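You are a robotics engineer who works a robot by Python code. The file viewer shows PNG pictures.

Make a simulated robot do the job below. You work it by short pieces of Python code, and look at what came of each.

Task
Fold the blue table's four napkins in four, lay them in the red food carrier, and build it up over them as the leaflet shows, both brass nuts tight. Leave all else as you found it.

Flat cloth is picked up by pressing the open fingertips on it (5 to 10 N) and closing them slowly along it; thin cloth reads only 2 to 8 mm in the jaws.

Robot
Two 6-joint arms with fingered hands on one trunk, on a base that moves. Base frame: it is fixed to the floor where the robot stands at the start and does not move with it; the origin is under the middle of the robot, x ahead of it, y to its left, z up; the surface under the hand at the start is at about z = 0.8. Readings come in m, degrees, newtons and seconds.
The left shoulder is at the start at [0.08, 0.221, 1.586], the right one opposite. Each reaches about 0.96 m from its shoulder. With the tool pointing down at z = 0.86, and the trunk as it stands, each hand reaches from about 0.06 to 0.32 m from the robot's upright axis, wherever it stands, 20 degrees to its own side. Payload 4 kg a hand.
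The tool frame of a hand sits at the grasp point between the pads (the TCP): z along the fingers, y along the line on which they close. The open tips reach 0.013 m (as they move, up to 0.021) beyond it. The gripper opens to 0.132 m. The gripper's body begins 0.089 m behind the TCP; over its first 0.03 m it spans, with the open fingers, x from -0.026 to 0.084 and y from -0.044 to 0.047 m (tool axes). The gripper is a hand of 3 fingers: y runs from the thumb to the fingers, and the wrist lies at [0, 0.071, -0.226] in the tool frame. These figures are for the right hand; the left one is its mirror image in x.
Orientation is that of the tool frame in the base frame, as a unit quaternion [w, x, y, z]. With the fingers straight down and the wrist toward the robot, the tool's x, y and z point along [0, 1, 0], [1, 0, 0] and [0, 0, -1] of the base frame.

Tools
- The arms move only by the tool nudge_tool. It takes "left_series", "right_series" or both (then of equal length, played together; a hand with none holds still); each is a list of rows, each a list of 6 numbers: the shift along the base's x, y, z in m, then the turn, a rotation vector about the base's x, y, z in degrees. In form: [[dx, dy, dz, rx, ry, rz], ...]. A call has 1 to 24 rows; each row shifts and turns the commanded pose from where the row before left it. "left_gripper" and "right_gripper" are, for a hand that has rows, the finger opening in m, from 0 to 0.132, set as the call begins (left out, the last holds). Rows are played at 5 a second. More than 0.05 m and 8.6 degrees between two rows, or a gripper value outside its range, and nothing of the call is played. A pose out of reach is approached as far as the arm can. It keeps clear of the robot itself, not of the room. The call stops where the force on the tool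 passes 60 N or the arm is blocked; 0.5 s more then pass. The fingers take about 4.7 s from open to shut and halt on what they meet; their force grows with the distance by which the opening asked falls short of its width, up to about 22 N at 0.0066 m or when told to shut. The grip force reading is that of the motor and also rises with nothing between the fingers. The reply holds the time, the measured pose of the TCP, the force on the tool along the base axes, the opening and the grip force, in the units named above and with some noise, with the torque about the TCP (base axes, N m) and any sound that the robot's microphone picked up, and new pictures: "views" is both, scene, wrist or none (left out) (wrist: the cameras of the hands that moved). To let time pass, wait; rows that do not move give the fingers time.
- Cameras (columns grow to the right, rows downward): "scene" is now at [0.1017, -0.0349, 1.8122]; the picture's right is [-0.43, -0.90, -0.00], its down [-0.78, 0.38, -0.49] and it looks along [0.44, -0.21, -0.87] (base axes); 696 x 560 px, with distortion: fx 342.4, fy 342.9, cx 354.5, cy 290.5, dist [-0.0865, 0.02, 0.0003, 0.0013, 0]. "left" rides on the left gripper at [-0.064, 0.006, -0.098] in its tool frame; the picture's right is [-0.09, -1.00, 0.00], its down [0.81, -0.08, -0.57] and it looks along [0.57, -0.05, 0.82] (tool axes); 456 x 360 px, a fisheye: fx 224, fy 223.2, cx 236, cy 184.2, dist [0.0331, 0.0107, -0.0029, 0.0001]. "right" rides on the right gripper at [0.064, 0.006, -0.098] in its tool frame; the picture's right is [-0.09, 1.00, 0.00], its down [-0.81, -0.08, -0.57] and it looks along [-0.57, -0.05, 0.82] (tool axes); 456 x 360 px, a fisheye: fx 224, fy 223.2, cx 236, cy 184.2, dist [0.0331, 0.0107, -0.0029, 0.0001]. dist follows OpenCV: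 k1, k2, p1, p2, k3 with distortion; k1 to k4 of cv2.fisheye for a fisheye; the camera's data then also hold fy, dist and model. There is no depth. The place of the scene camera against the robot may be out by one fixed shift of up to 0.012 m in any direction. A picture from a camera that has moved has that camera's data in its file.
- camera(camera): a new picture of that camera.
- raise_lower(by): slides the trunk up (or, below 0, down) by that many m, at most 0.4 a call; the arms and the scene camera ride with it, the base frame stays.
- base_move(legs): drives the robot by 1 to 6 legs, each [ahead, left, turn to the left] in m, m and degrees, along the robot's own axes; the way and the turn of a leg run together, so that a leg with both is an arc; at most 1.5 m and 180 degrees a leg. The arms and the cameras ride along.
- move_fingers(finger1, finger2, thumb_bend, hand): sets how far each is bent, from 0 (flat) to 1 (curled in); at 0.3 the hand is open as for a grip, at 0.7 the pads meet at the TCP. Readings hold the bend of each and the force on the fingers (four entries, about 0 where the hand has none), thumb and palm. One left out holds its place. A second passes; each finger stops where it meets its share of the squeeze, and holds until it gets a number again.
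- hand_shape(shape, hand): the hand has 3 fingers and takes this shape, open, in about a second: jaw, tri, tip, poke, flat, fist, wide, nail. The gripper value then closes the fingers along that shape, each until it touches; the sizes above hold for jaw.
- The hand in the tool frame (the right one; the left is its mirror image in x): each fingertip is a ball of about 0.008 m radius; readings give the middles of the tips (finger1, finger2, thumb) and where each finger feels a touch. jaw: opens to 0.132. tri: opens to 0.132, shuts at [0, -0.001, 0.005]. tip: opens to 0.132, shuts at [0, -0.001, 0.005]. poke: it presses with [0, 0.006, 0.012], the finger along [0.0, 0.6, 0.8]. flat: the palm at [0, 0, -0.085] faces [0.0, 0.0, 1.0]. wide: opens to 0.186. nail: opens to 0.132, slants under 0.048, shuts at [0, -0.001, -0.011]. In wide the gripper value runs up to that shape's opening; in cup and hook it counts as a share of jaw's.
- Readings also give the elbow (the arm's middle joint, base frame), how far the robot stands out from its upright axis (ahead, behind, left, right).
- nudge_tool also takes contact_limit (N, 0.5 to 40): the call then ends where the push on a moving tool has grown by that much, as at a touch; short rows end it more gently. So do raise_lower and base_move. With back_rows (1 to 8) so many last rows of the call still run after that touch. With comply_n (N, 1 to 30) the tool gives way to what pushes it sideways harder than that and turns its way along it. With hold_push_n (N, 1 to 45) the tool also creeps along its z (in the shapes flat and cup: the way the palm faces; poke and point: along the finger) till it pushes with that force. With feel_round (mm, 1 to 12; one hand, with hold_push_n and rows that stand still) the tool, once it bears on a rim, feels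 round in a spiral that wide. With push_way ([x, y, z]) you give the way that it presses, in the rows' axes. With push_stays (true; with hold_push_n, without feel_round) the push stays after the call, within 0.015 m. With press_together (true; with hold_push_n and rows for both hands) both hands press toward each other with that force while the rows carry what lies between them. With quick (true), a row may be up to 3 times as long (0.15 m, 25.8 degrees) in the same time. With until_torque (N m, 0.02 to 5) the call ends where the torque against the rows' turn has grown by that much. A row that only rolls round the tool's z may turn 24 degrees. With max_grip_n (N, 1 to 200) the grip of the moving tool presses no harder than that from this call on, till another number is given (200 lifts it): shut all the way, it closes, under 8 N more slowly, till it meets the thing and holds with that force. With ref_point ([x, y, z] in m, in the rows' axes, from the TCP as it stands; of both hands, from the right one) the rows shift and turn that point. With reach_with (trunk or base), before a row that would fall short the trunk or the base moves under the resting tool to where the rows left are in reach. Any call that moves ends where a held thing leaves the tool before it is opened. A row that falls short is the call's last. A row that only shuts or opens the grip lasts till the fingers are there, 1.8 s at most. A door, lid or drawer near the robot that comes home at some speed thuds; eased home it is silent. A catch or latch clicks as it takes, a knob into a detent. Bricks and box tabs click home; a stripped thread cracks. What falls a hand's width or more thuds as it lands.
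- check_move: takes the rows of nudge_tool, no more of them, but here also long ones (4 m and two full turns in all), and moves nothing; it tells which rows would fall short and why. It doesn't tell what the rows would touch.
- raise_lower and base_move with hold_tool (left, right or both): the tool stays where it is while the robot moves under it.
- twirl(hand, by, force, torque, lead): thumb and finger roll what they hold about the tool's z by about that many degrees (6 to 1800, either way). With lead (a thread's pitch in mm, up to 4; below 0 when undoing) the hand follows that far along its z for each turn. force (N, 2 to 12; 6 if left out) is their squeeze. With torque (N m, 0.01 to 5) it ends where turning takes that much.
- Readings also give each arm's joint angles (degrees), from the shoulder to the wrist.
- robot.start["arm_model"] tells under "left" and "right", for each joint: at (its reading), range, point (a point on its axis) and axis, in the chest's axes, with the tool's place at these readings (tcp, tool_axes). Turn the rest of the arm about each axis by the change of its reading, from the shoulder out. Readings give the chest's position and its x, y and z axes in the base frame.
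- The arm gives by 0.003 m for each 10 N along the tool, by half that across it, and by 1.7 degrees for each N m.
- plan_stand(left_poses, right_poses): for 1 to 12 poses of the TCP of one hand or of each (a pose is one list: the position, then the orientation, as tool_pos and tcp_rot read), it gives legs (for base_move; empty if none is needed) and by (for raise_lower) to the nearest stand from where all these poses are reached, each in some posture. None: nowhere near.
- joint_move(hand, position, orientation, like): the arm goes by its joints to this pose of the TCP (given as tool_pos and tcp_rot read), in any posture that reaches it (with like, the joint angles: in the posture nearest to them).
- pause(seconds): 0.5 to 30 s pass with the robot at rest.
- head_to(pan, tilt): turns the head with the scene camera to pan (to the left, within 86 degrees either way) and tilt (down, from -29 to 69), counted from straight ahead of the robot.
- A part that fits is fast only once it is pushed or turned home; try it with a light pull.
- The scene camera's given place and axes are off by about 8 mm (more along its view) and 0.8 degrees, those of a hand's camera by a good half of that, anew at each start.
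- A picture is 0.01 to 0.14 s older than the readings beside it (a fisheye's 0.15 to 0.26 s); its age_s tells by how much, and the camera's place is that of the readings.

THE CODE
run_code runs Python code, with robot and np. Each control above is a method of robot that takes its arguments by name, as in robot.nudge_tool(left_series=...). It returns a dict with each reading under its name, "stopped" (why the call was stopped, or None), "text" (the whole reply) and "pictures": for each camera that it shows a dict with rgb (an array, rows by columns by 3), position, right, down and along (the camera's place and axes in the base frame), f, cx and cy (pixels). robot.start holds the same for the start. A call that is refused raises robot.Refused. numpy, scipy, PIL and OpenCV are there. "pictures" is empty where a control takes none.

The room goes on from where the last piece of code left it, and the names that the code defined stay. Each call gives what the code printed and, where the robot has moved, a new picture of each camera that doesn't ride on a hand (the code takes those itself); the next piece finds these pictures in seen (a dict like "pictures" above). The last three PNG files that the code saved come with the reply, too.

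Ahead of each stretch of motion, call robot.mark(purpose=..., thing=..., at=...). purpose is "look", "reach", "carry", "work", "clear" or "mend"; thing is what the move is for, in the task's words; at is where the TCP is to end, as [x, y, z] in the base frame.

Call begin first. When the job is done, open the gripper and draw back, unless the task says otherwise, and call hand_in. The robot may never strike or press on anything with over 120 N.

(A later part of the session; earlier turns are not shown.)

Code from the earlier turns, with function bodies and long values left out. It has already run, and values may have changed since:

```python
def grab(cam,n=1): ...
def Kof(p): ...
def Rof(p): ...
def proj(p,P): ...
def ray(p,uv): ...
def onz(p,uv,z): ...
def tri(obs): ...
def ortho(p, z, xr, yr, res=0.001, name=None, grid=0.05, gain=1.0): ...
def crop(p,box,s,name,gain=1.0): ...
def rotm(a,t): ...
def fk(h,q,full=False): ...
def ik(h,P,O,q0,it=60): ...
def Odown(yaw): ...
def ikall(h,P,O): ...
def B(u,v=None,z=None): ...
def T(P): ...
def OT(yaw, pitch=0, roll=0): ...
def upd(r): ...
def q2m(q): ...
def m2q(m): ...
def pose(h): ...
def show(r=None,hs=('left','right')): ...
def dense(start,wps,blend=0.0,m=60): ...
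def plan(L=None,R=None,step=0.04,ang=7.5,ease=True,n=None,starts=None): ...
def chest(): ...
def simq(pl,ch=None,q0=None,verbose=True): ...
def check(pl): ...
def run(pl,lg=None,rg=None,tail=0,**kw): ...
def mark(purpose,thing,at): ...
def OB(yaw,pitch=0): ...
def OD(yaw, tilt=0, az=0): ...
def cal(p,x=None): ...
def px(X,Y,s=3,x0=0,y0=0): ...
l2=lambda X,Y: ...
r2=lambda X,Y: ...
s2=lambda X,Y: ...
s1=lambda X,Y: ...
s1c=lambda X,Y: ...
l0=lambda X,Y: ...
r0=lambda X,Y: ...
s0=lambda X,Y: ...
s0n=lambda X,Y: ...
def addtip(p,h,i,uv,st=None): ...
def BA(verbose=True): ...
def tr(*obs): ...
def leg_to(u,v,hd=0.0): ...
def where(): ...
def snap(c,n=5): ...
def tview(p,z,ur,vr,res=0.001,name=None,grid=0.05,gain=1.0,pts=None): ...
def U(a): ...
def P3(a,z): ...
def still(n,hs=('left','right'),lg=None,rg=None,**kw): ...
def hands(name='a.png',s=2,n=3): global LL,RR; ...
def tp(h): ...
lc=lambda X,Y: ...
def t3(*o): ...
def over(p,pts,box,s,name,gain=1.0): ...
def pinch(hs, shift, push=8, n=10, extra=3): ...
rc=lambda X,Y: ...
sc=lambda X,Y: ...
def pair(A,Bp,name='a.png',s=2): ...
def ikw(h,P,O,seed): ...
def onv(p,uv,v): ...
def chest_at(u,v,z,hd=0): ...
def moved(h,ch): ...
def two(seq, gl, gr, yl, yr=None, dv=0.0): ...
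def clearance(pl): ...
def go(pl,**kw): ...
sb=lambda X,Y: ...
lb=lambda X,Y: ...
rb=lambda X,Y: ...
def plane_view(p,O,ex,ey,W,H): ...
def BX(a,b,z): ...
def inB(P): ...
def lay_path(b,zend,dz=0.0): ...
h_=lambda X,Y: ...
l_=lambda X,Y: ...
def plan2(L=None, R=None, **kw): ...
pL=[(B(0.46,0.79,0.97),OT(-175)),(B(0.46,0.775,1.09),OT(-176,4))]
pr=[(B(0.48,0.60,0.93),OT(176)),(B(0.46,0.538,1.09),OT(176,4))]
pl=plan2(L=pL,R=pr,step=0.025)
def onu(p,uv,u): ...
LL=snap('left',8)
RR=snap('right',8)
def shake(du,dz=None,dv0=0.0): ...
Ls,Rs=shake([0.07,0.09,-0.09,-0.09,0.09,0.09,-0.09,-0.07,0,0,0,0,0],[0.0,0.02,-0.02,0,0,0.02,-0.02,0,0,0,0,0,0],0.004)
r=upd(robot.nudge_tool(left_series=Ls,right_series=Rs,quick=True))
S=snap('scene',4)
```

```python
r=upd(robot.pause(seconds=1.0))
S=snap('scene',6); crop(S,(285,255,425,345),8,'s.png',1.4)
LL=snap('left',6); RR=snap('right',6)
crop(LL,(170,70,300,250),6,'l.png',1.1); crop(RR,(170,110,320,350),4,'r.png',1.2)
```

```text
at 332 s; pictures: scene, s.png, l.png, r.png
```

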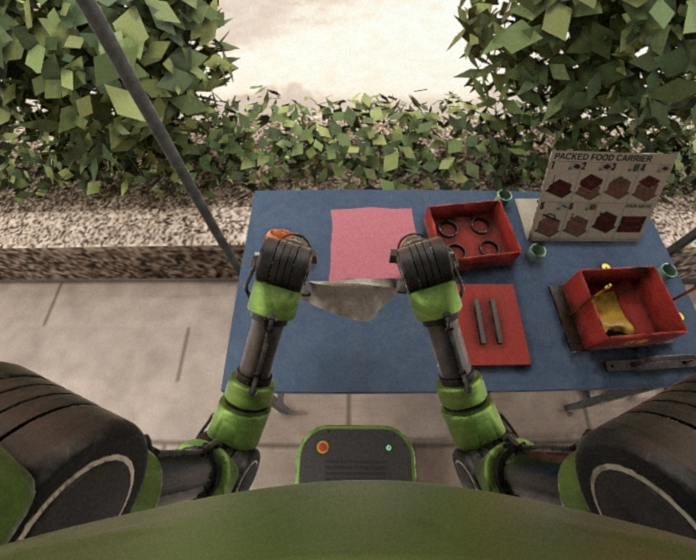

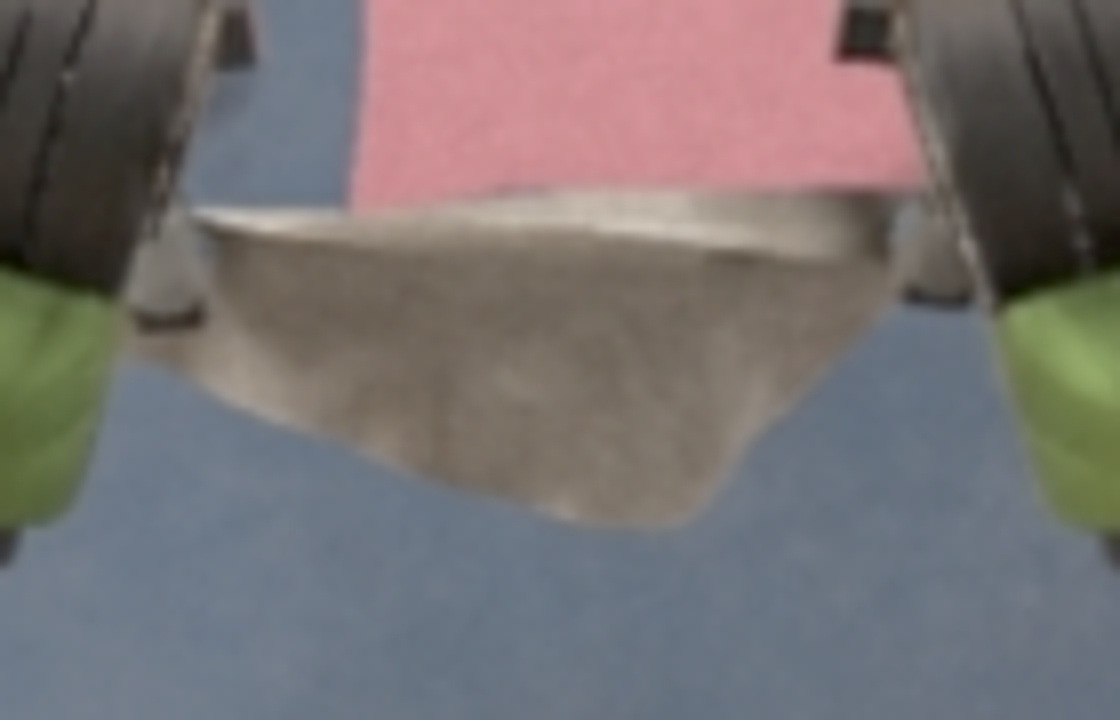

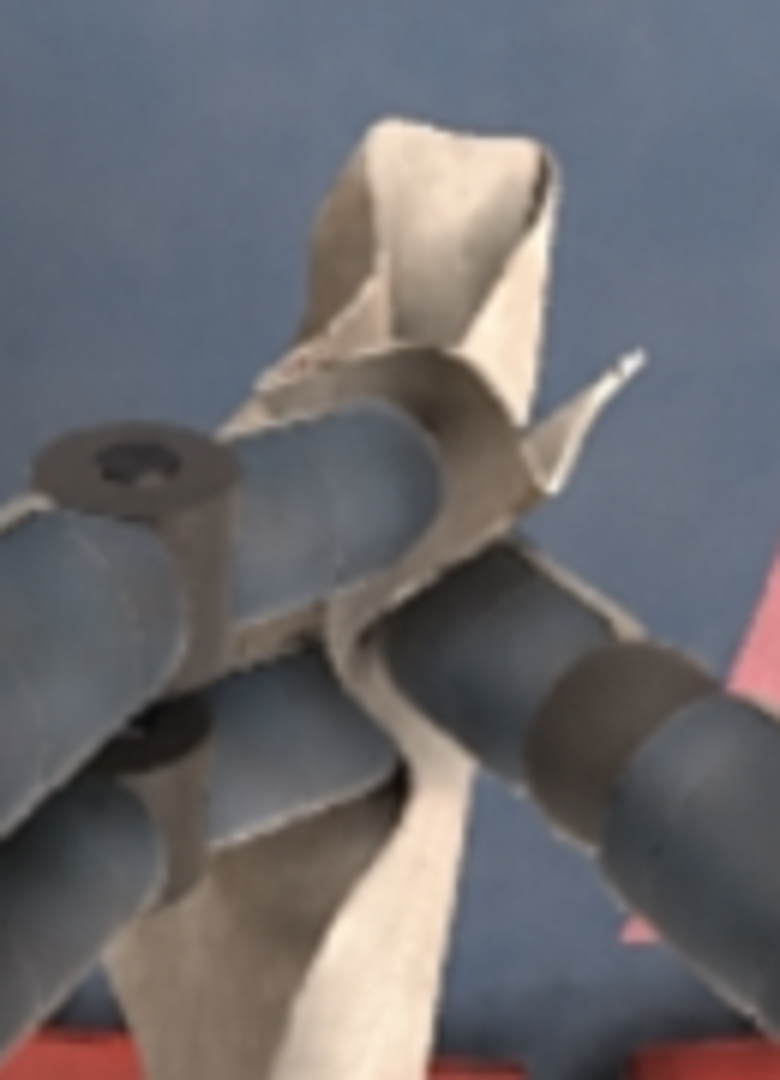

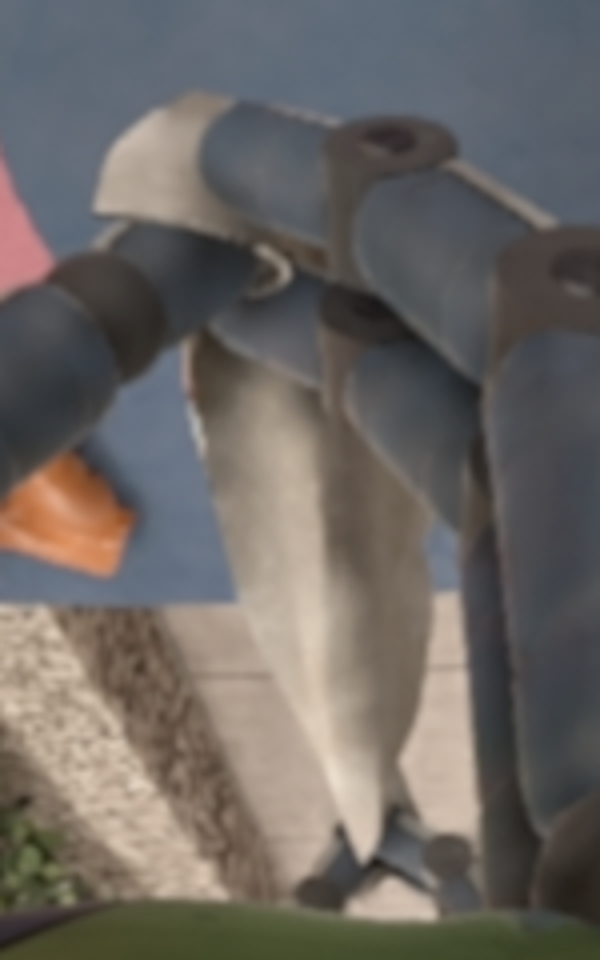

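```python
gl=(0.0,0.770); gr=(0.0,0.542)
seq=[(0.51,1.02,4),(0.50,0.965,8),(0.44,0.91,14),(0.385,0.865,20),(0.345,0.835,25)]
w=two(seq,gl,gr,-176,176)
pl=plan2(**w,step=0.03); clearance(pl)
mark('mend','white napkin',w['R'][-1][0])
r=go(pl,tail=2); show(r,('left','right'))
S=snap('scene',6); crop(S,(280,290,430,400),7,'s.png',1.1); hands('h.png',2,4)
```

```text
min axis distance between arms 0.217
left n 13 maxerr 0.0001 at 10 min [ -46  -28   93  -79  -82 -159] max [-17  -3 128 -16 -37 -78] end [-46 -28  93 -79 -44 -78]
right n 13 maxerr 0.0001 at 10 min [ -47  -27   93  -78  -81 -158] max [-19  -2 127 -16 -38 -78] end [-47 -27  93 -78 -45 -78]
stopped: None t 335.0 {'left_mean force': [0.55, -2.55, -2.75], 'right_mean force': [-0.09, 2.06, -0.61], "left joints allow a turn about the tool's z of": [30.0, -310.0], "right joints allow a turn about the tool's z of": [310.0, -30.0]}
left T [0.3452 0.7696 0.8354] z [ 0.43 -0.   -0.9 ] y [-0.9  -0.07 -0.42] F [ 1.4 -2.5 -2.7] w 0.0 g 21.9 ff [0.1, 0.0, 0.1, 0.0, 0.0, 0.0] q [-46 -28  93 -79 -44 -77]
right T [0.3449 0.5418 0.8354] z [ 0.42  0.   -0.91] y [-0.9   0.07 -0.42] F [-0.4  2.5 -0.3] w 0.0 g 22.4 ff [0.0, 0.1, 0.0, 0.0, 0.0, 0.0] q [-48 -27  93 -78 -45 -78]
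at 335 s; pictures: scene, s.png, h.png
```

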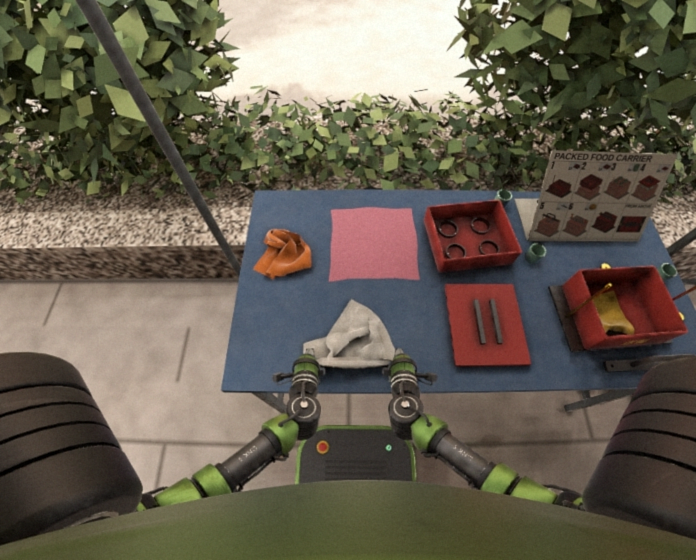

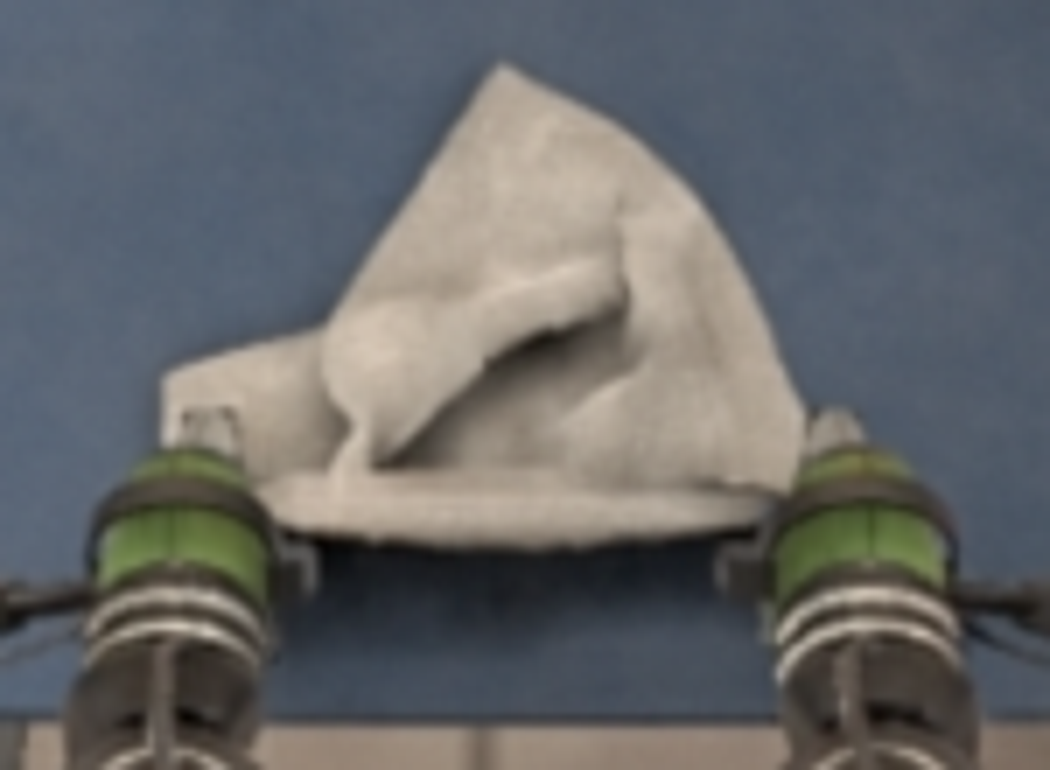

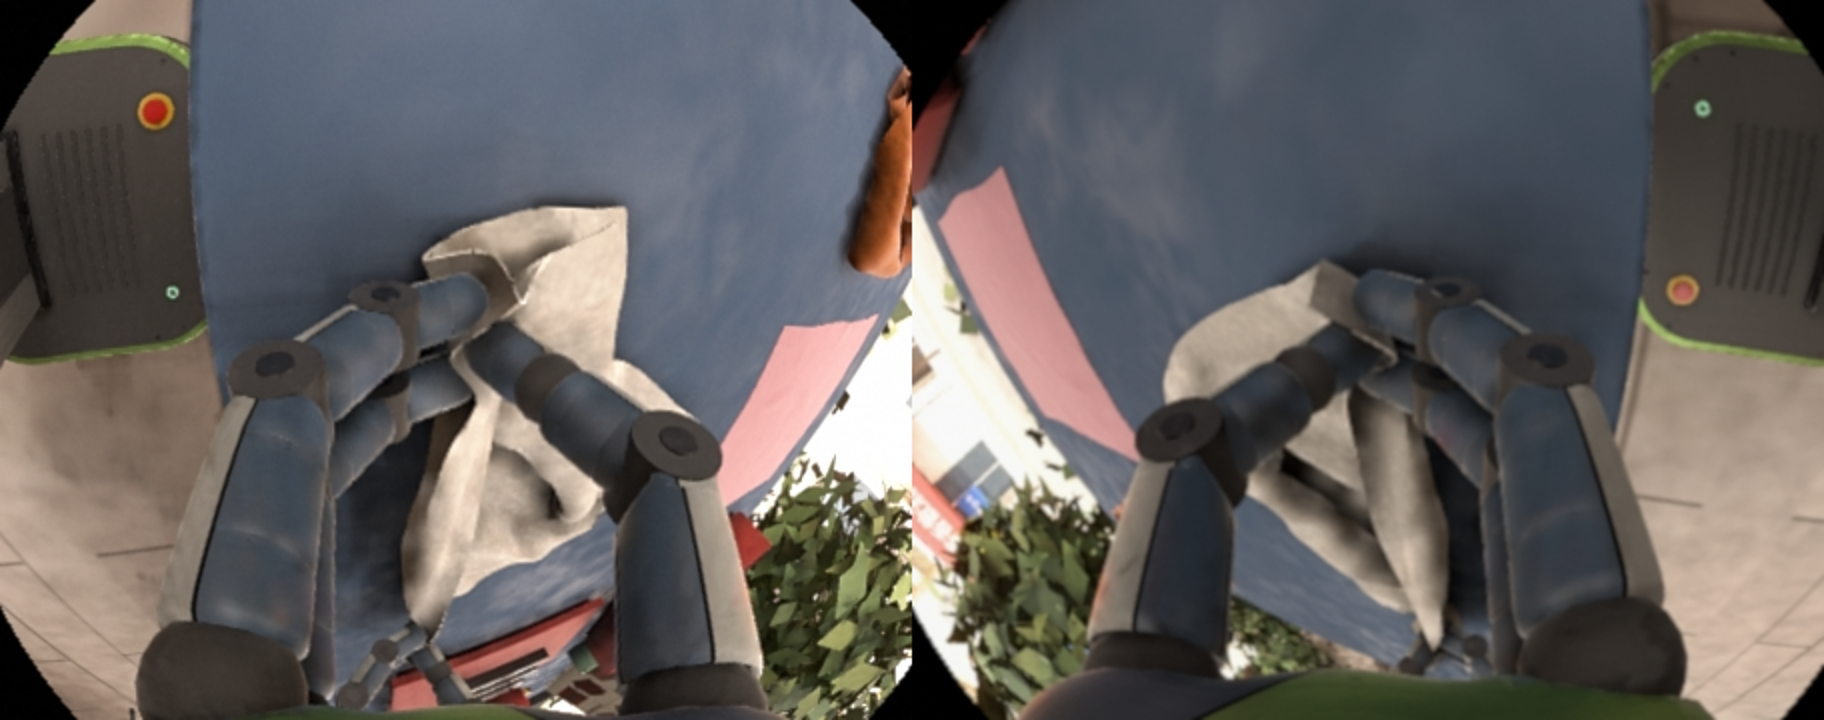

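```python
S=snap('scene',12); LL=snap('left',8); RR=snap('right',8)
tview(S,0.815,(0.30,0.58),(0.50,0.84),0.0003,'t.png',0.05,1.1)
crop(LL,(195,150,325,325),6,'l.png',1.05); crop(RR,(150,170,290,335),6,'r.png',1.15)
```

```text
at 335 s; pictures: t.png, l.png, r.png
```

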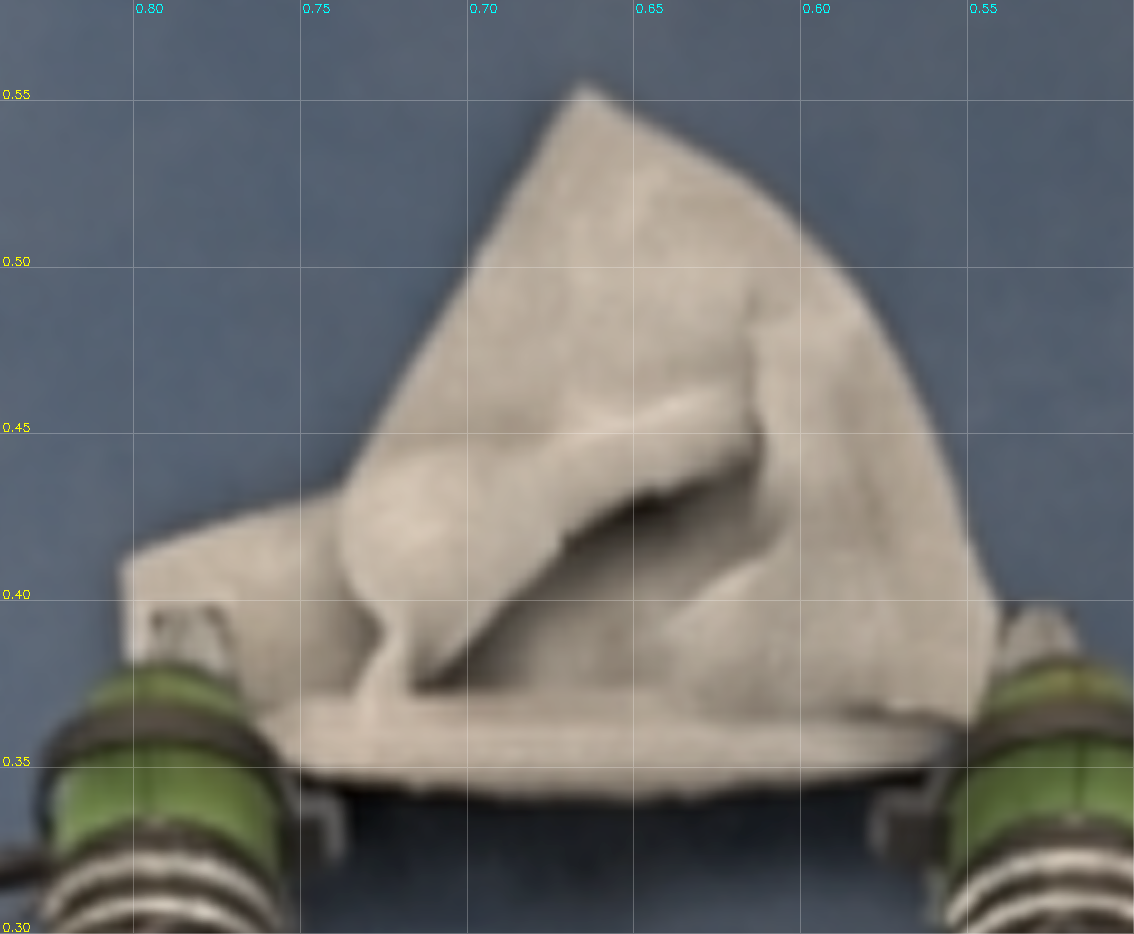

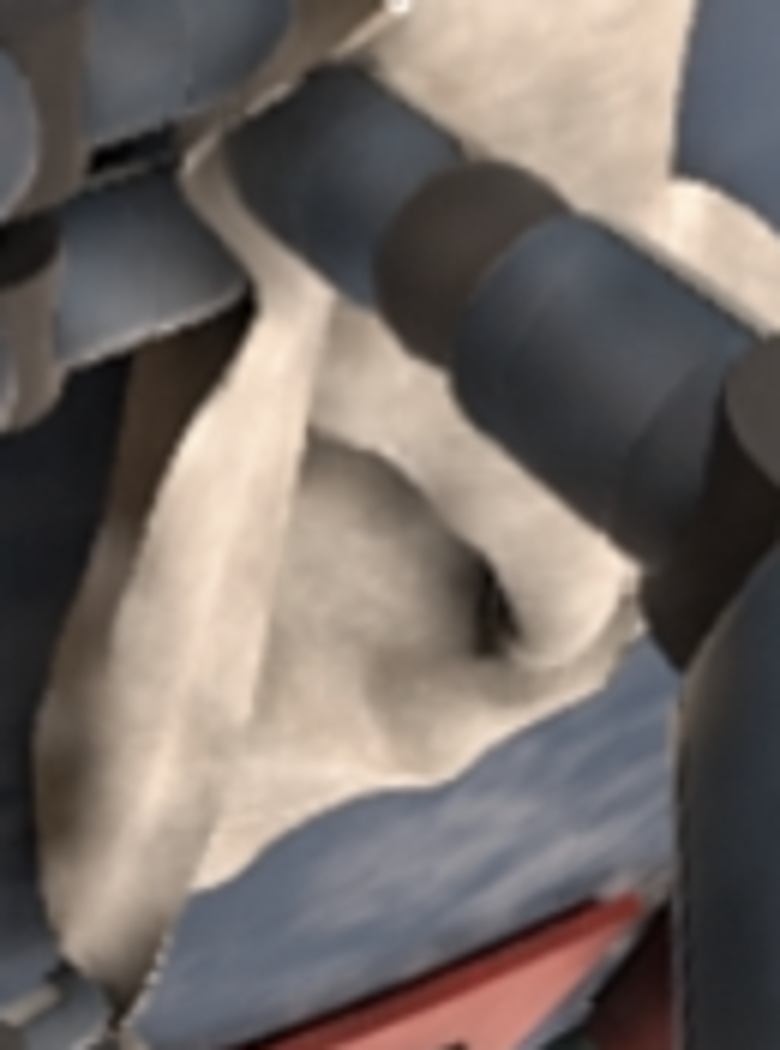

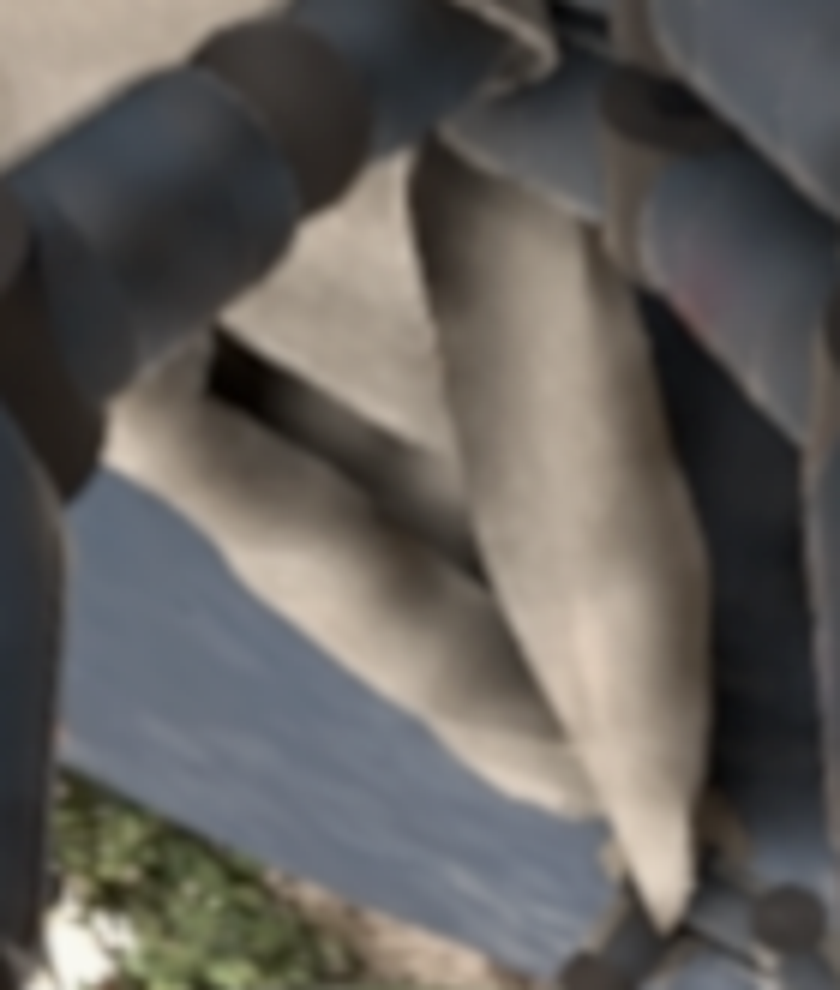

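```python
mark('mend','white napkin',B(0.40,0.79,0.91))
r=still(4,('left',),lg=0.04)
pL=[(B(0.335,0.772,0.87),OT(-176,18)),(B(0.39,0.80,0.915),OT(-172,0))]
pl=plan2(L=pL,step=0.025); clearance(pl)
r=go(pl,tail=2); show(r,('left','right'))
S=snap('scene',10); LL=snap('left',8); RR=snap('right',6)
tview(S,0.81,(0.28,0.58),(0.50,0.86),0.00035,'t.png',0.05,1.1); pair(LL,RR,'h.png')
```

```text
min axis distance between arms 0.218
left n 6 maxerr 0.0000 at 2 min [ -45  -31   93  -79  -56 -147] max [-19 -19 111 -21 -43 -77] end [ -19  -19  111  -21  -56 -147]
stopped: None t 338.3 {'left_mean force': [-0.21, 0.04, -0.62], 'right_mean force': [-0.23, 0.96, -0.21], "left joints allow a turn about the tool's z of": [10.0, -90.0]}
left T [0.3897 0.7999 0.9148] z [ 0.  0. -1.] y [-0.99 -0.13 -0.  ] F [-0.3 -0.1 -0.7] w 0.0408 g 0.1 ff [0.0, 0.0, 0.1, 0.0, 0.1, 0.1] q [ -19  -20  111  -20  -56 -147]
right T [0.345  0.5416 0.8355] z [ 0.42  0.   -0.91] y [-0.9   0.07 -0.42] F [-0.5  1.  -0.2] w 0.0 g 21.7 ff [0.1, 0.0, 0.1, 0.0, 0.1, 0.1] q [-48 -27  93 -78 -45 -78]
at 338 s; pictures: scene, t.png, h.png
```

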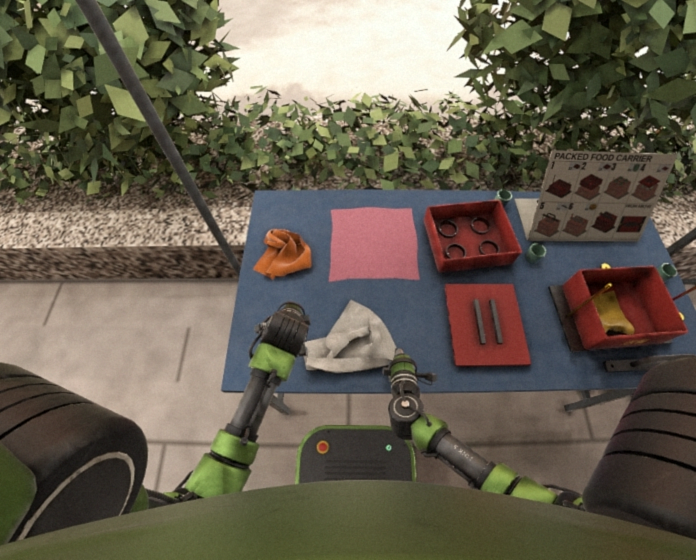

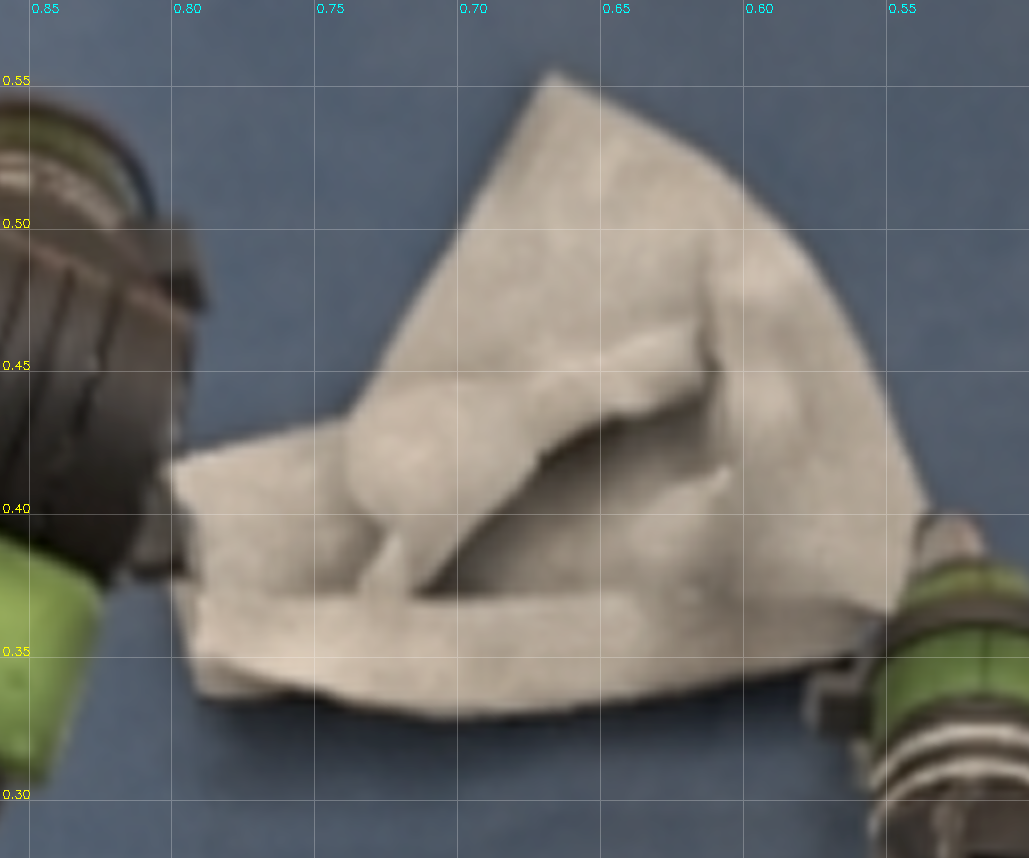

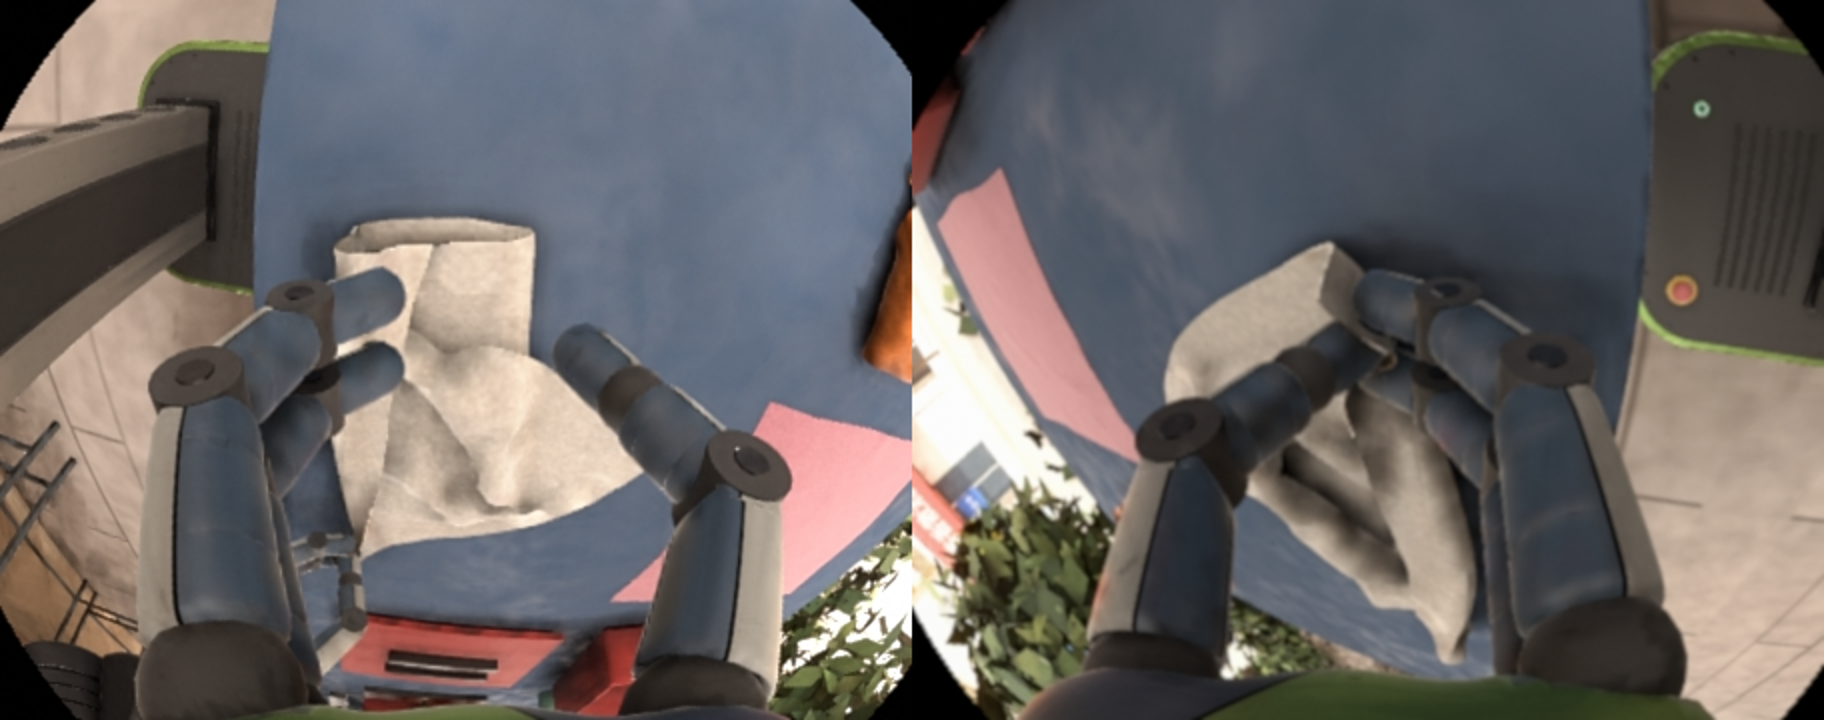

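```python
crop(LL,(155,95,335,290),6,'l.png',1.05); crop(S,(300,295,400,380),11,'s.png',1.1)
for z in (0.81,0.83): tview(LL,z,(0.32,0.50),(0.60,0.82),0.00025,'t%d.png'%int(z*100),0.02,1.05)
```

```text
at 338 s; pictures: s.png, t81.png, t83.png
```

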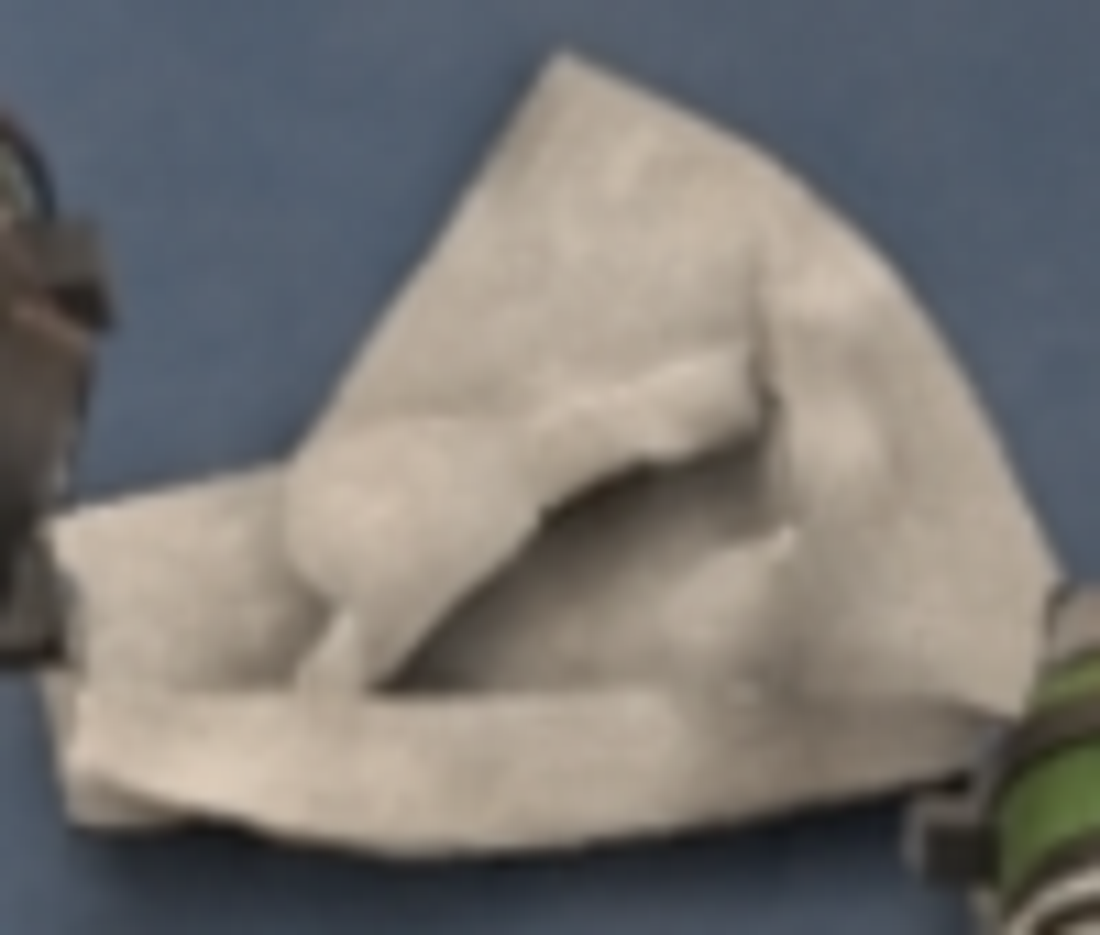

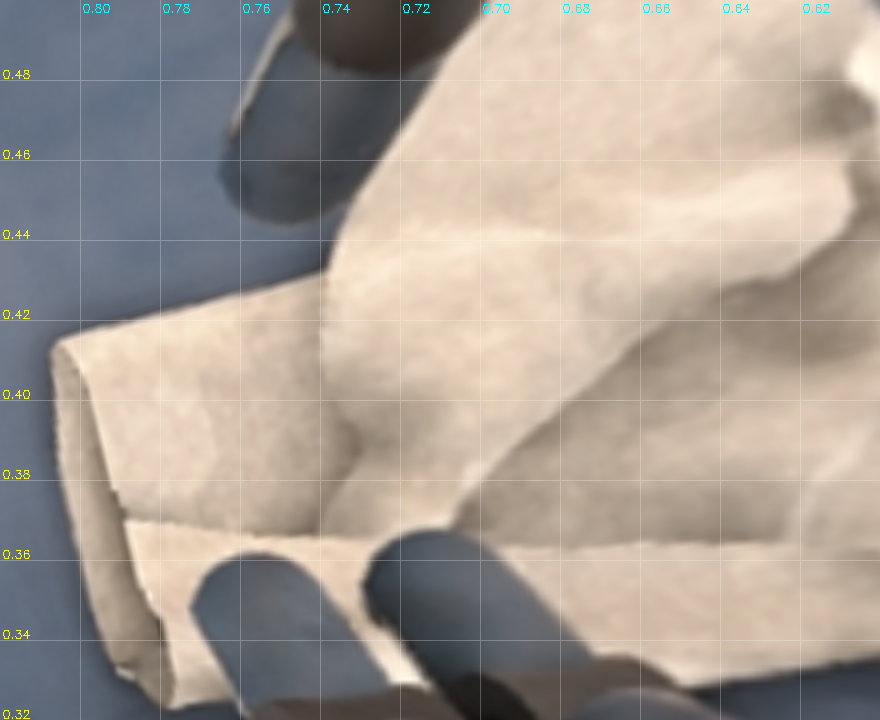

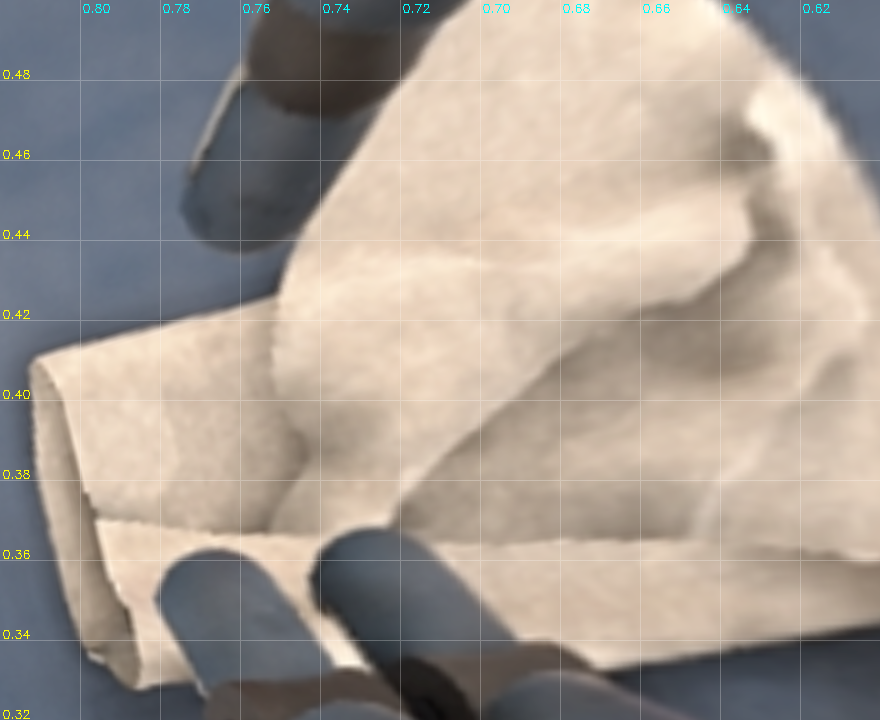

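```python
c3=T(onz(S,px(563,48,11,300,295),0.802))[0]; print(c3)
g=c3[:2]+0.040*np.array([-0.97,-0.24])
pL=[(B(0.48,0.70,0.895),OT(-168)),(B(g[0],g[1],0.86),OT(-167)),(B(g[0],g[1],0.824),OT(-167))]
mark('mend','white napkin',pL[-1][0])
pl=plan2(L=pL,step=0.03); clearance(pl)
r=go(pl,tail=2); show(r,('left',))
LL=snap('left',4); crop(LL,(100,60,400,330),3,'l.png')
```

```text
[0.55980222 0.6667034  0.802     ]
min axis distance between arms 0.218
left n 10 maxerr 0.0000 at 9 min [ -32  -20   62  -36  -61 -147] max [ -19   13  111  -20  -50 -117] end [ -32   13   62  -36  -50 -117]
stopped: None t 340.7 {'left_mean force': [0.36, -0.17, -0.78], 'right_mean force': [-0.23, 0.96, -0.23], "left joints allow a turn about the tool's z of": [30.0, -80.0]}
left T [0.5214 0.6566 0.824 ] z [-0.  0. -1.] y [-0.97 -0.22  0.  ] F [ 0.5  0.2 -0.2] w 0.0408 g 0.0 ff [0.1, 0.1, 0.0, 0.1, 0.0, 0.1] q [ -32   12   62  -36  -50 -117]
at 341 s; pictures: scene, l.png
```

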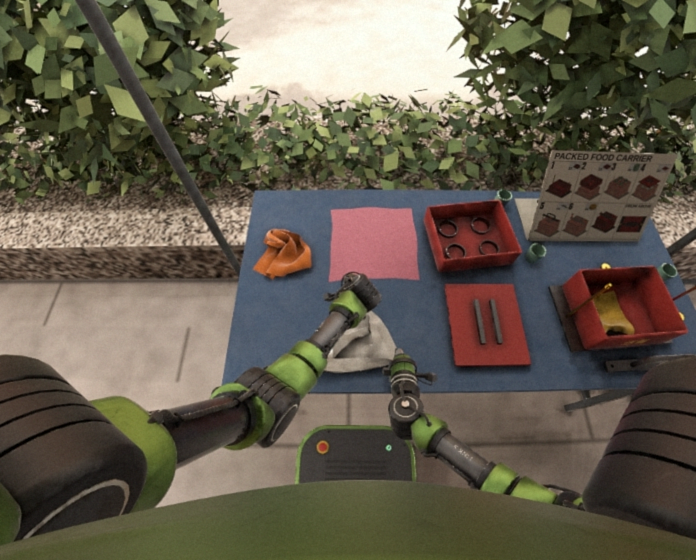

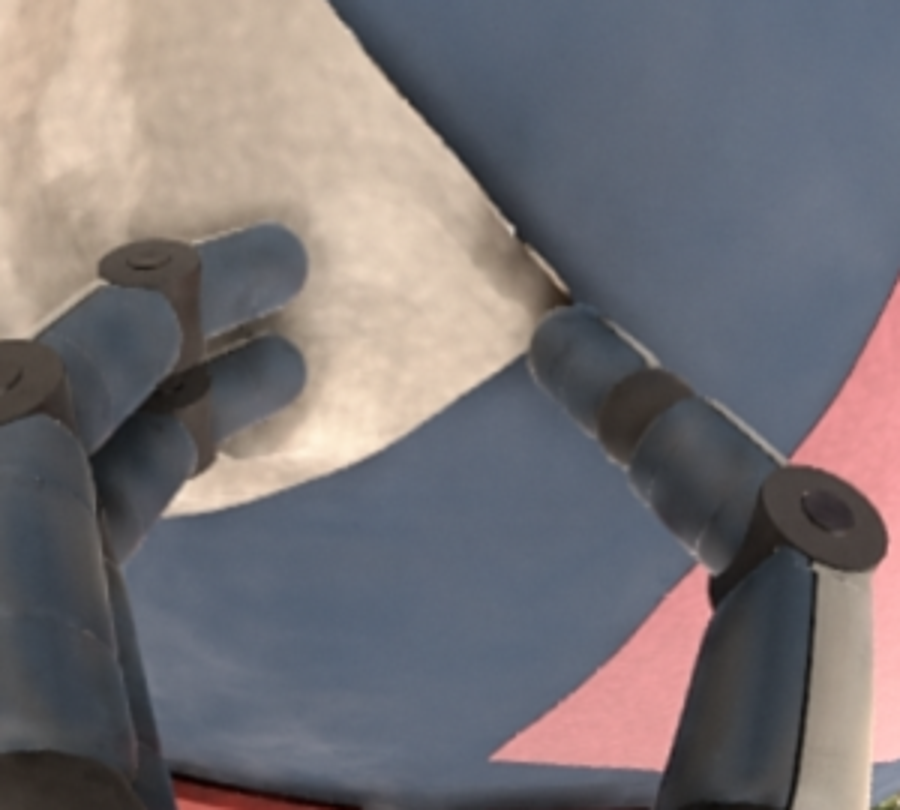

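```python
r=still(6,('left',),hold_push_n=8); show(r,('left',))
r=pinch(('left',),[(-0.014,-0.003)]); show(r,('left',))
L0=snap('left',2); p=tp('left')
r=go(plan2(L=[(B(p[0]-0.005,p[1]+0.005,0.875),OT(-168))],step=0.02),tail=2,max_grip_n=200); show(r,('left','right'))
L1=snap('left',2); pair(L0,L1,'h.png')
```

```text
stopped: None t 342.3 {'left_mean force': [-0.2, 0.58, 4.44], 'right_mean force': [-0.1, 0.97, -0.36], "left joints allow a turn about the tool's z of": [30.0, -70.0]}
left T [0.5225 0.6568 0.8153] z [ 0.  0. -1.] y [-0.97 -0.22 -0.  ] F [-0.4  0.7  8.2] w 0.0397 g 0.1 ff [0.1, 0.0, 0.0, 0.1, 0.0, 0.0] q [ -32   13   59  -38  -48 -116]
stopped: None t 345.2 {'left_mean force': [0.33, 0.02, 8.58], 'right_mean force': [0.08, 1.08, -0.58], "left joints allow a turn about the tool's z of": [30.0, -80.0]}
left T [0.5091 0.653  0.8158] z [ 0. -0. -1.] y [-0.97 -0.22 -0.  ] F [1.2 0.5 6.2] w 0.0 g 7.3 ff [0.1, 0.0, 0.0, 0.1, 0.0, 0.0] q [ -33   11   62  -38  -50 -115]
left n 4 maxerr 0.0000 at 0 min [ -33    7   61  -38  -59 -124] max [ -33   12   78  -32  -50 -115] end [ -33    7   78  -32  -59 -124]
stopped: None t 346.5 {'left_mean force': [0.16, 0.05, -0.36], 'right_mean force': [0.11, 1.03, -0.56], "left joints allow a turn about the tool's z of": [30.0, -310.0]}
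left T [0.5016 0.6597 0.8716] z [-0.01 -0.   -1.  ] y [-0.98 -0.21  0.01] F [ 0.5 -0.1 -0.9] w 0.0 g 22.0 ff [0.0, 0.0, 0.1, 0.0, 0.1, 0.0] q [ -32    7   78  -32  -59 -124]
right T [0.345  0.5412 0.8355] z [ 0.42  0.   -0.91] y [-0.9   0.07 -0.42] F [-0.2  1.1 -0.6] w 0.0 g 22.3 ff [0.1, 0.0, 0.0, 0.0, 0.0, 0.1] q [-48 -27  93 -78 -45 -78]
at 347 s; pictures: scene, h.png
```

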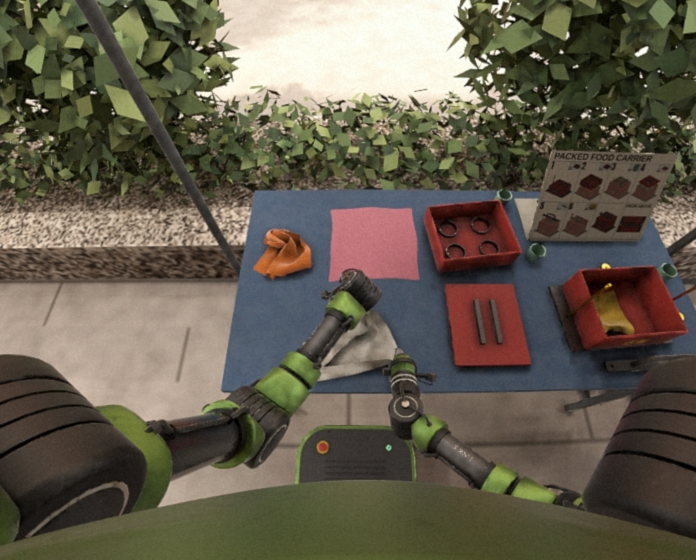

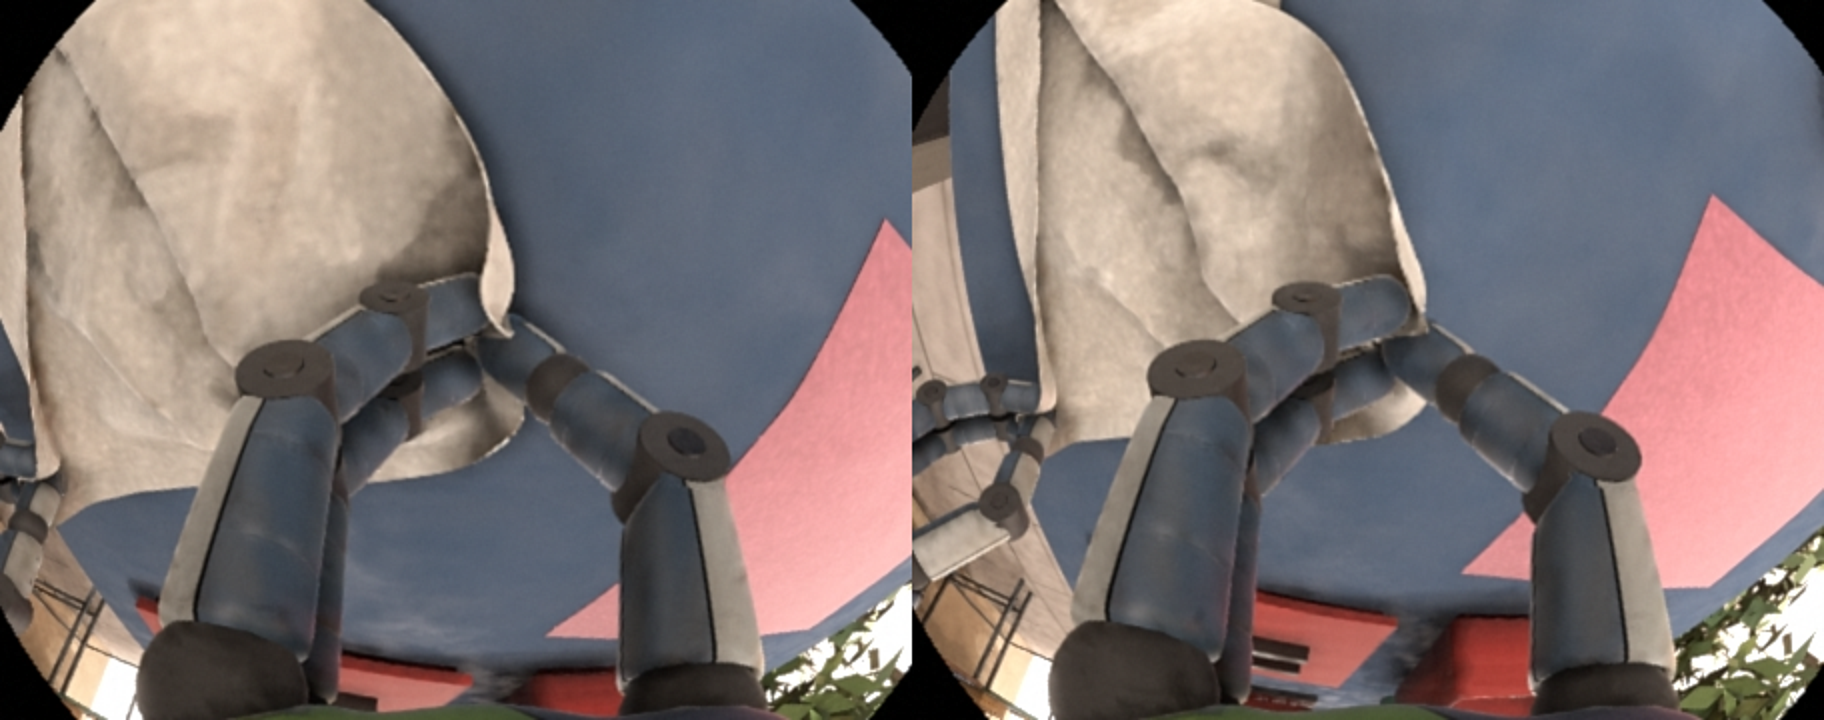

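```python
pL=[(B(0.50,0.725,0.97),OT(-172)),(B(0.49,0.763,1.09),OT(-178,4))]
pr=[(B(0.425,0.54,0.95),OT(178,10)),(B(0.49,0.535,1.09),OT(182,4))]
mark('mend','white napkin',pr[-1][0])
pl=plan2(L=pL,R=pr,step=0.03); clearance(pl)
r=go(pl,tail=4); show(r,('left','right'))
S=snap('scene',4); crop(S,(250,230,460,400),5,'s.png',1.15); hands('h.png',2,3)
```

```text
min axis distance between arms 0.200
left n 11 maxerr 0.0000 at 0 min [ -32   -1   77  -32  -80 -162] max [ -19    7  123  -15  -59 -125] end [ -19   -1  123  -15  -80 -162]
right n 11 maxerr 0.0001 at 4 min [ -47  -27   93  -78  -79 -167] max [-18  -1 123 -11 -39 -78] end [ -18   -1  123  -11  -79 -167]
stopped: None t 350.1 {'left_mean force': [-0.17, -0.97, -1.55], 'right_mean force': [-0.4, 1.38, -0.63], "left joints allow a turn about the tool's z of": [10.0, -70.0], "right joints allow a turn about the tool's z of": [70.0, 0.0]}
left T [0.4911 0.7623 1.0892] z [ 0.07  0.   -1.  ] y [-1.   -0.03 -0.07] F [ 0.6 -0.6 -1.2] w 0.0 g 22.1 ff [0.0, 0.1, 0.0, 0.0, 0.1, 0.0] q [ -19   -1  123  -15  -80 -162]
right T [0.4901 0.535  1.0901] z [ 0.07 -0.   -1.  ] y [-1.   -0.04 -0.07] F [-0.7  1.4 -1. ] w 0.0 g 22.0 ff [0.1, 0.1, 0.1, 0.1, 0.0, 0.1] q [ -18   -1  123  -11  -79 -167]
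at 353 s; pictures: scene, s.png, h.png
```

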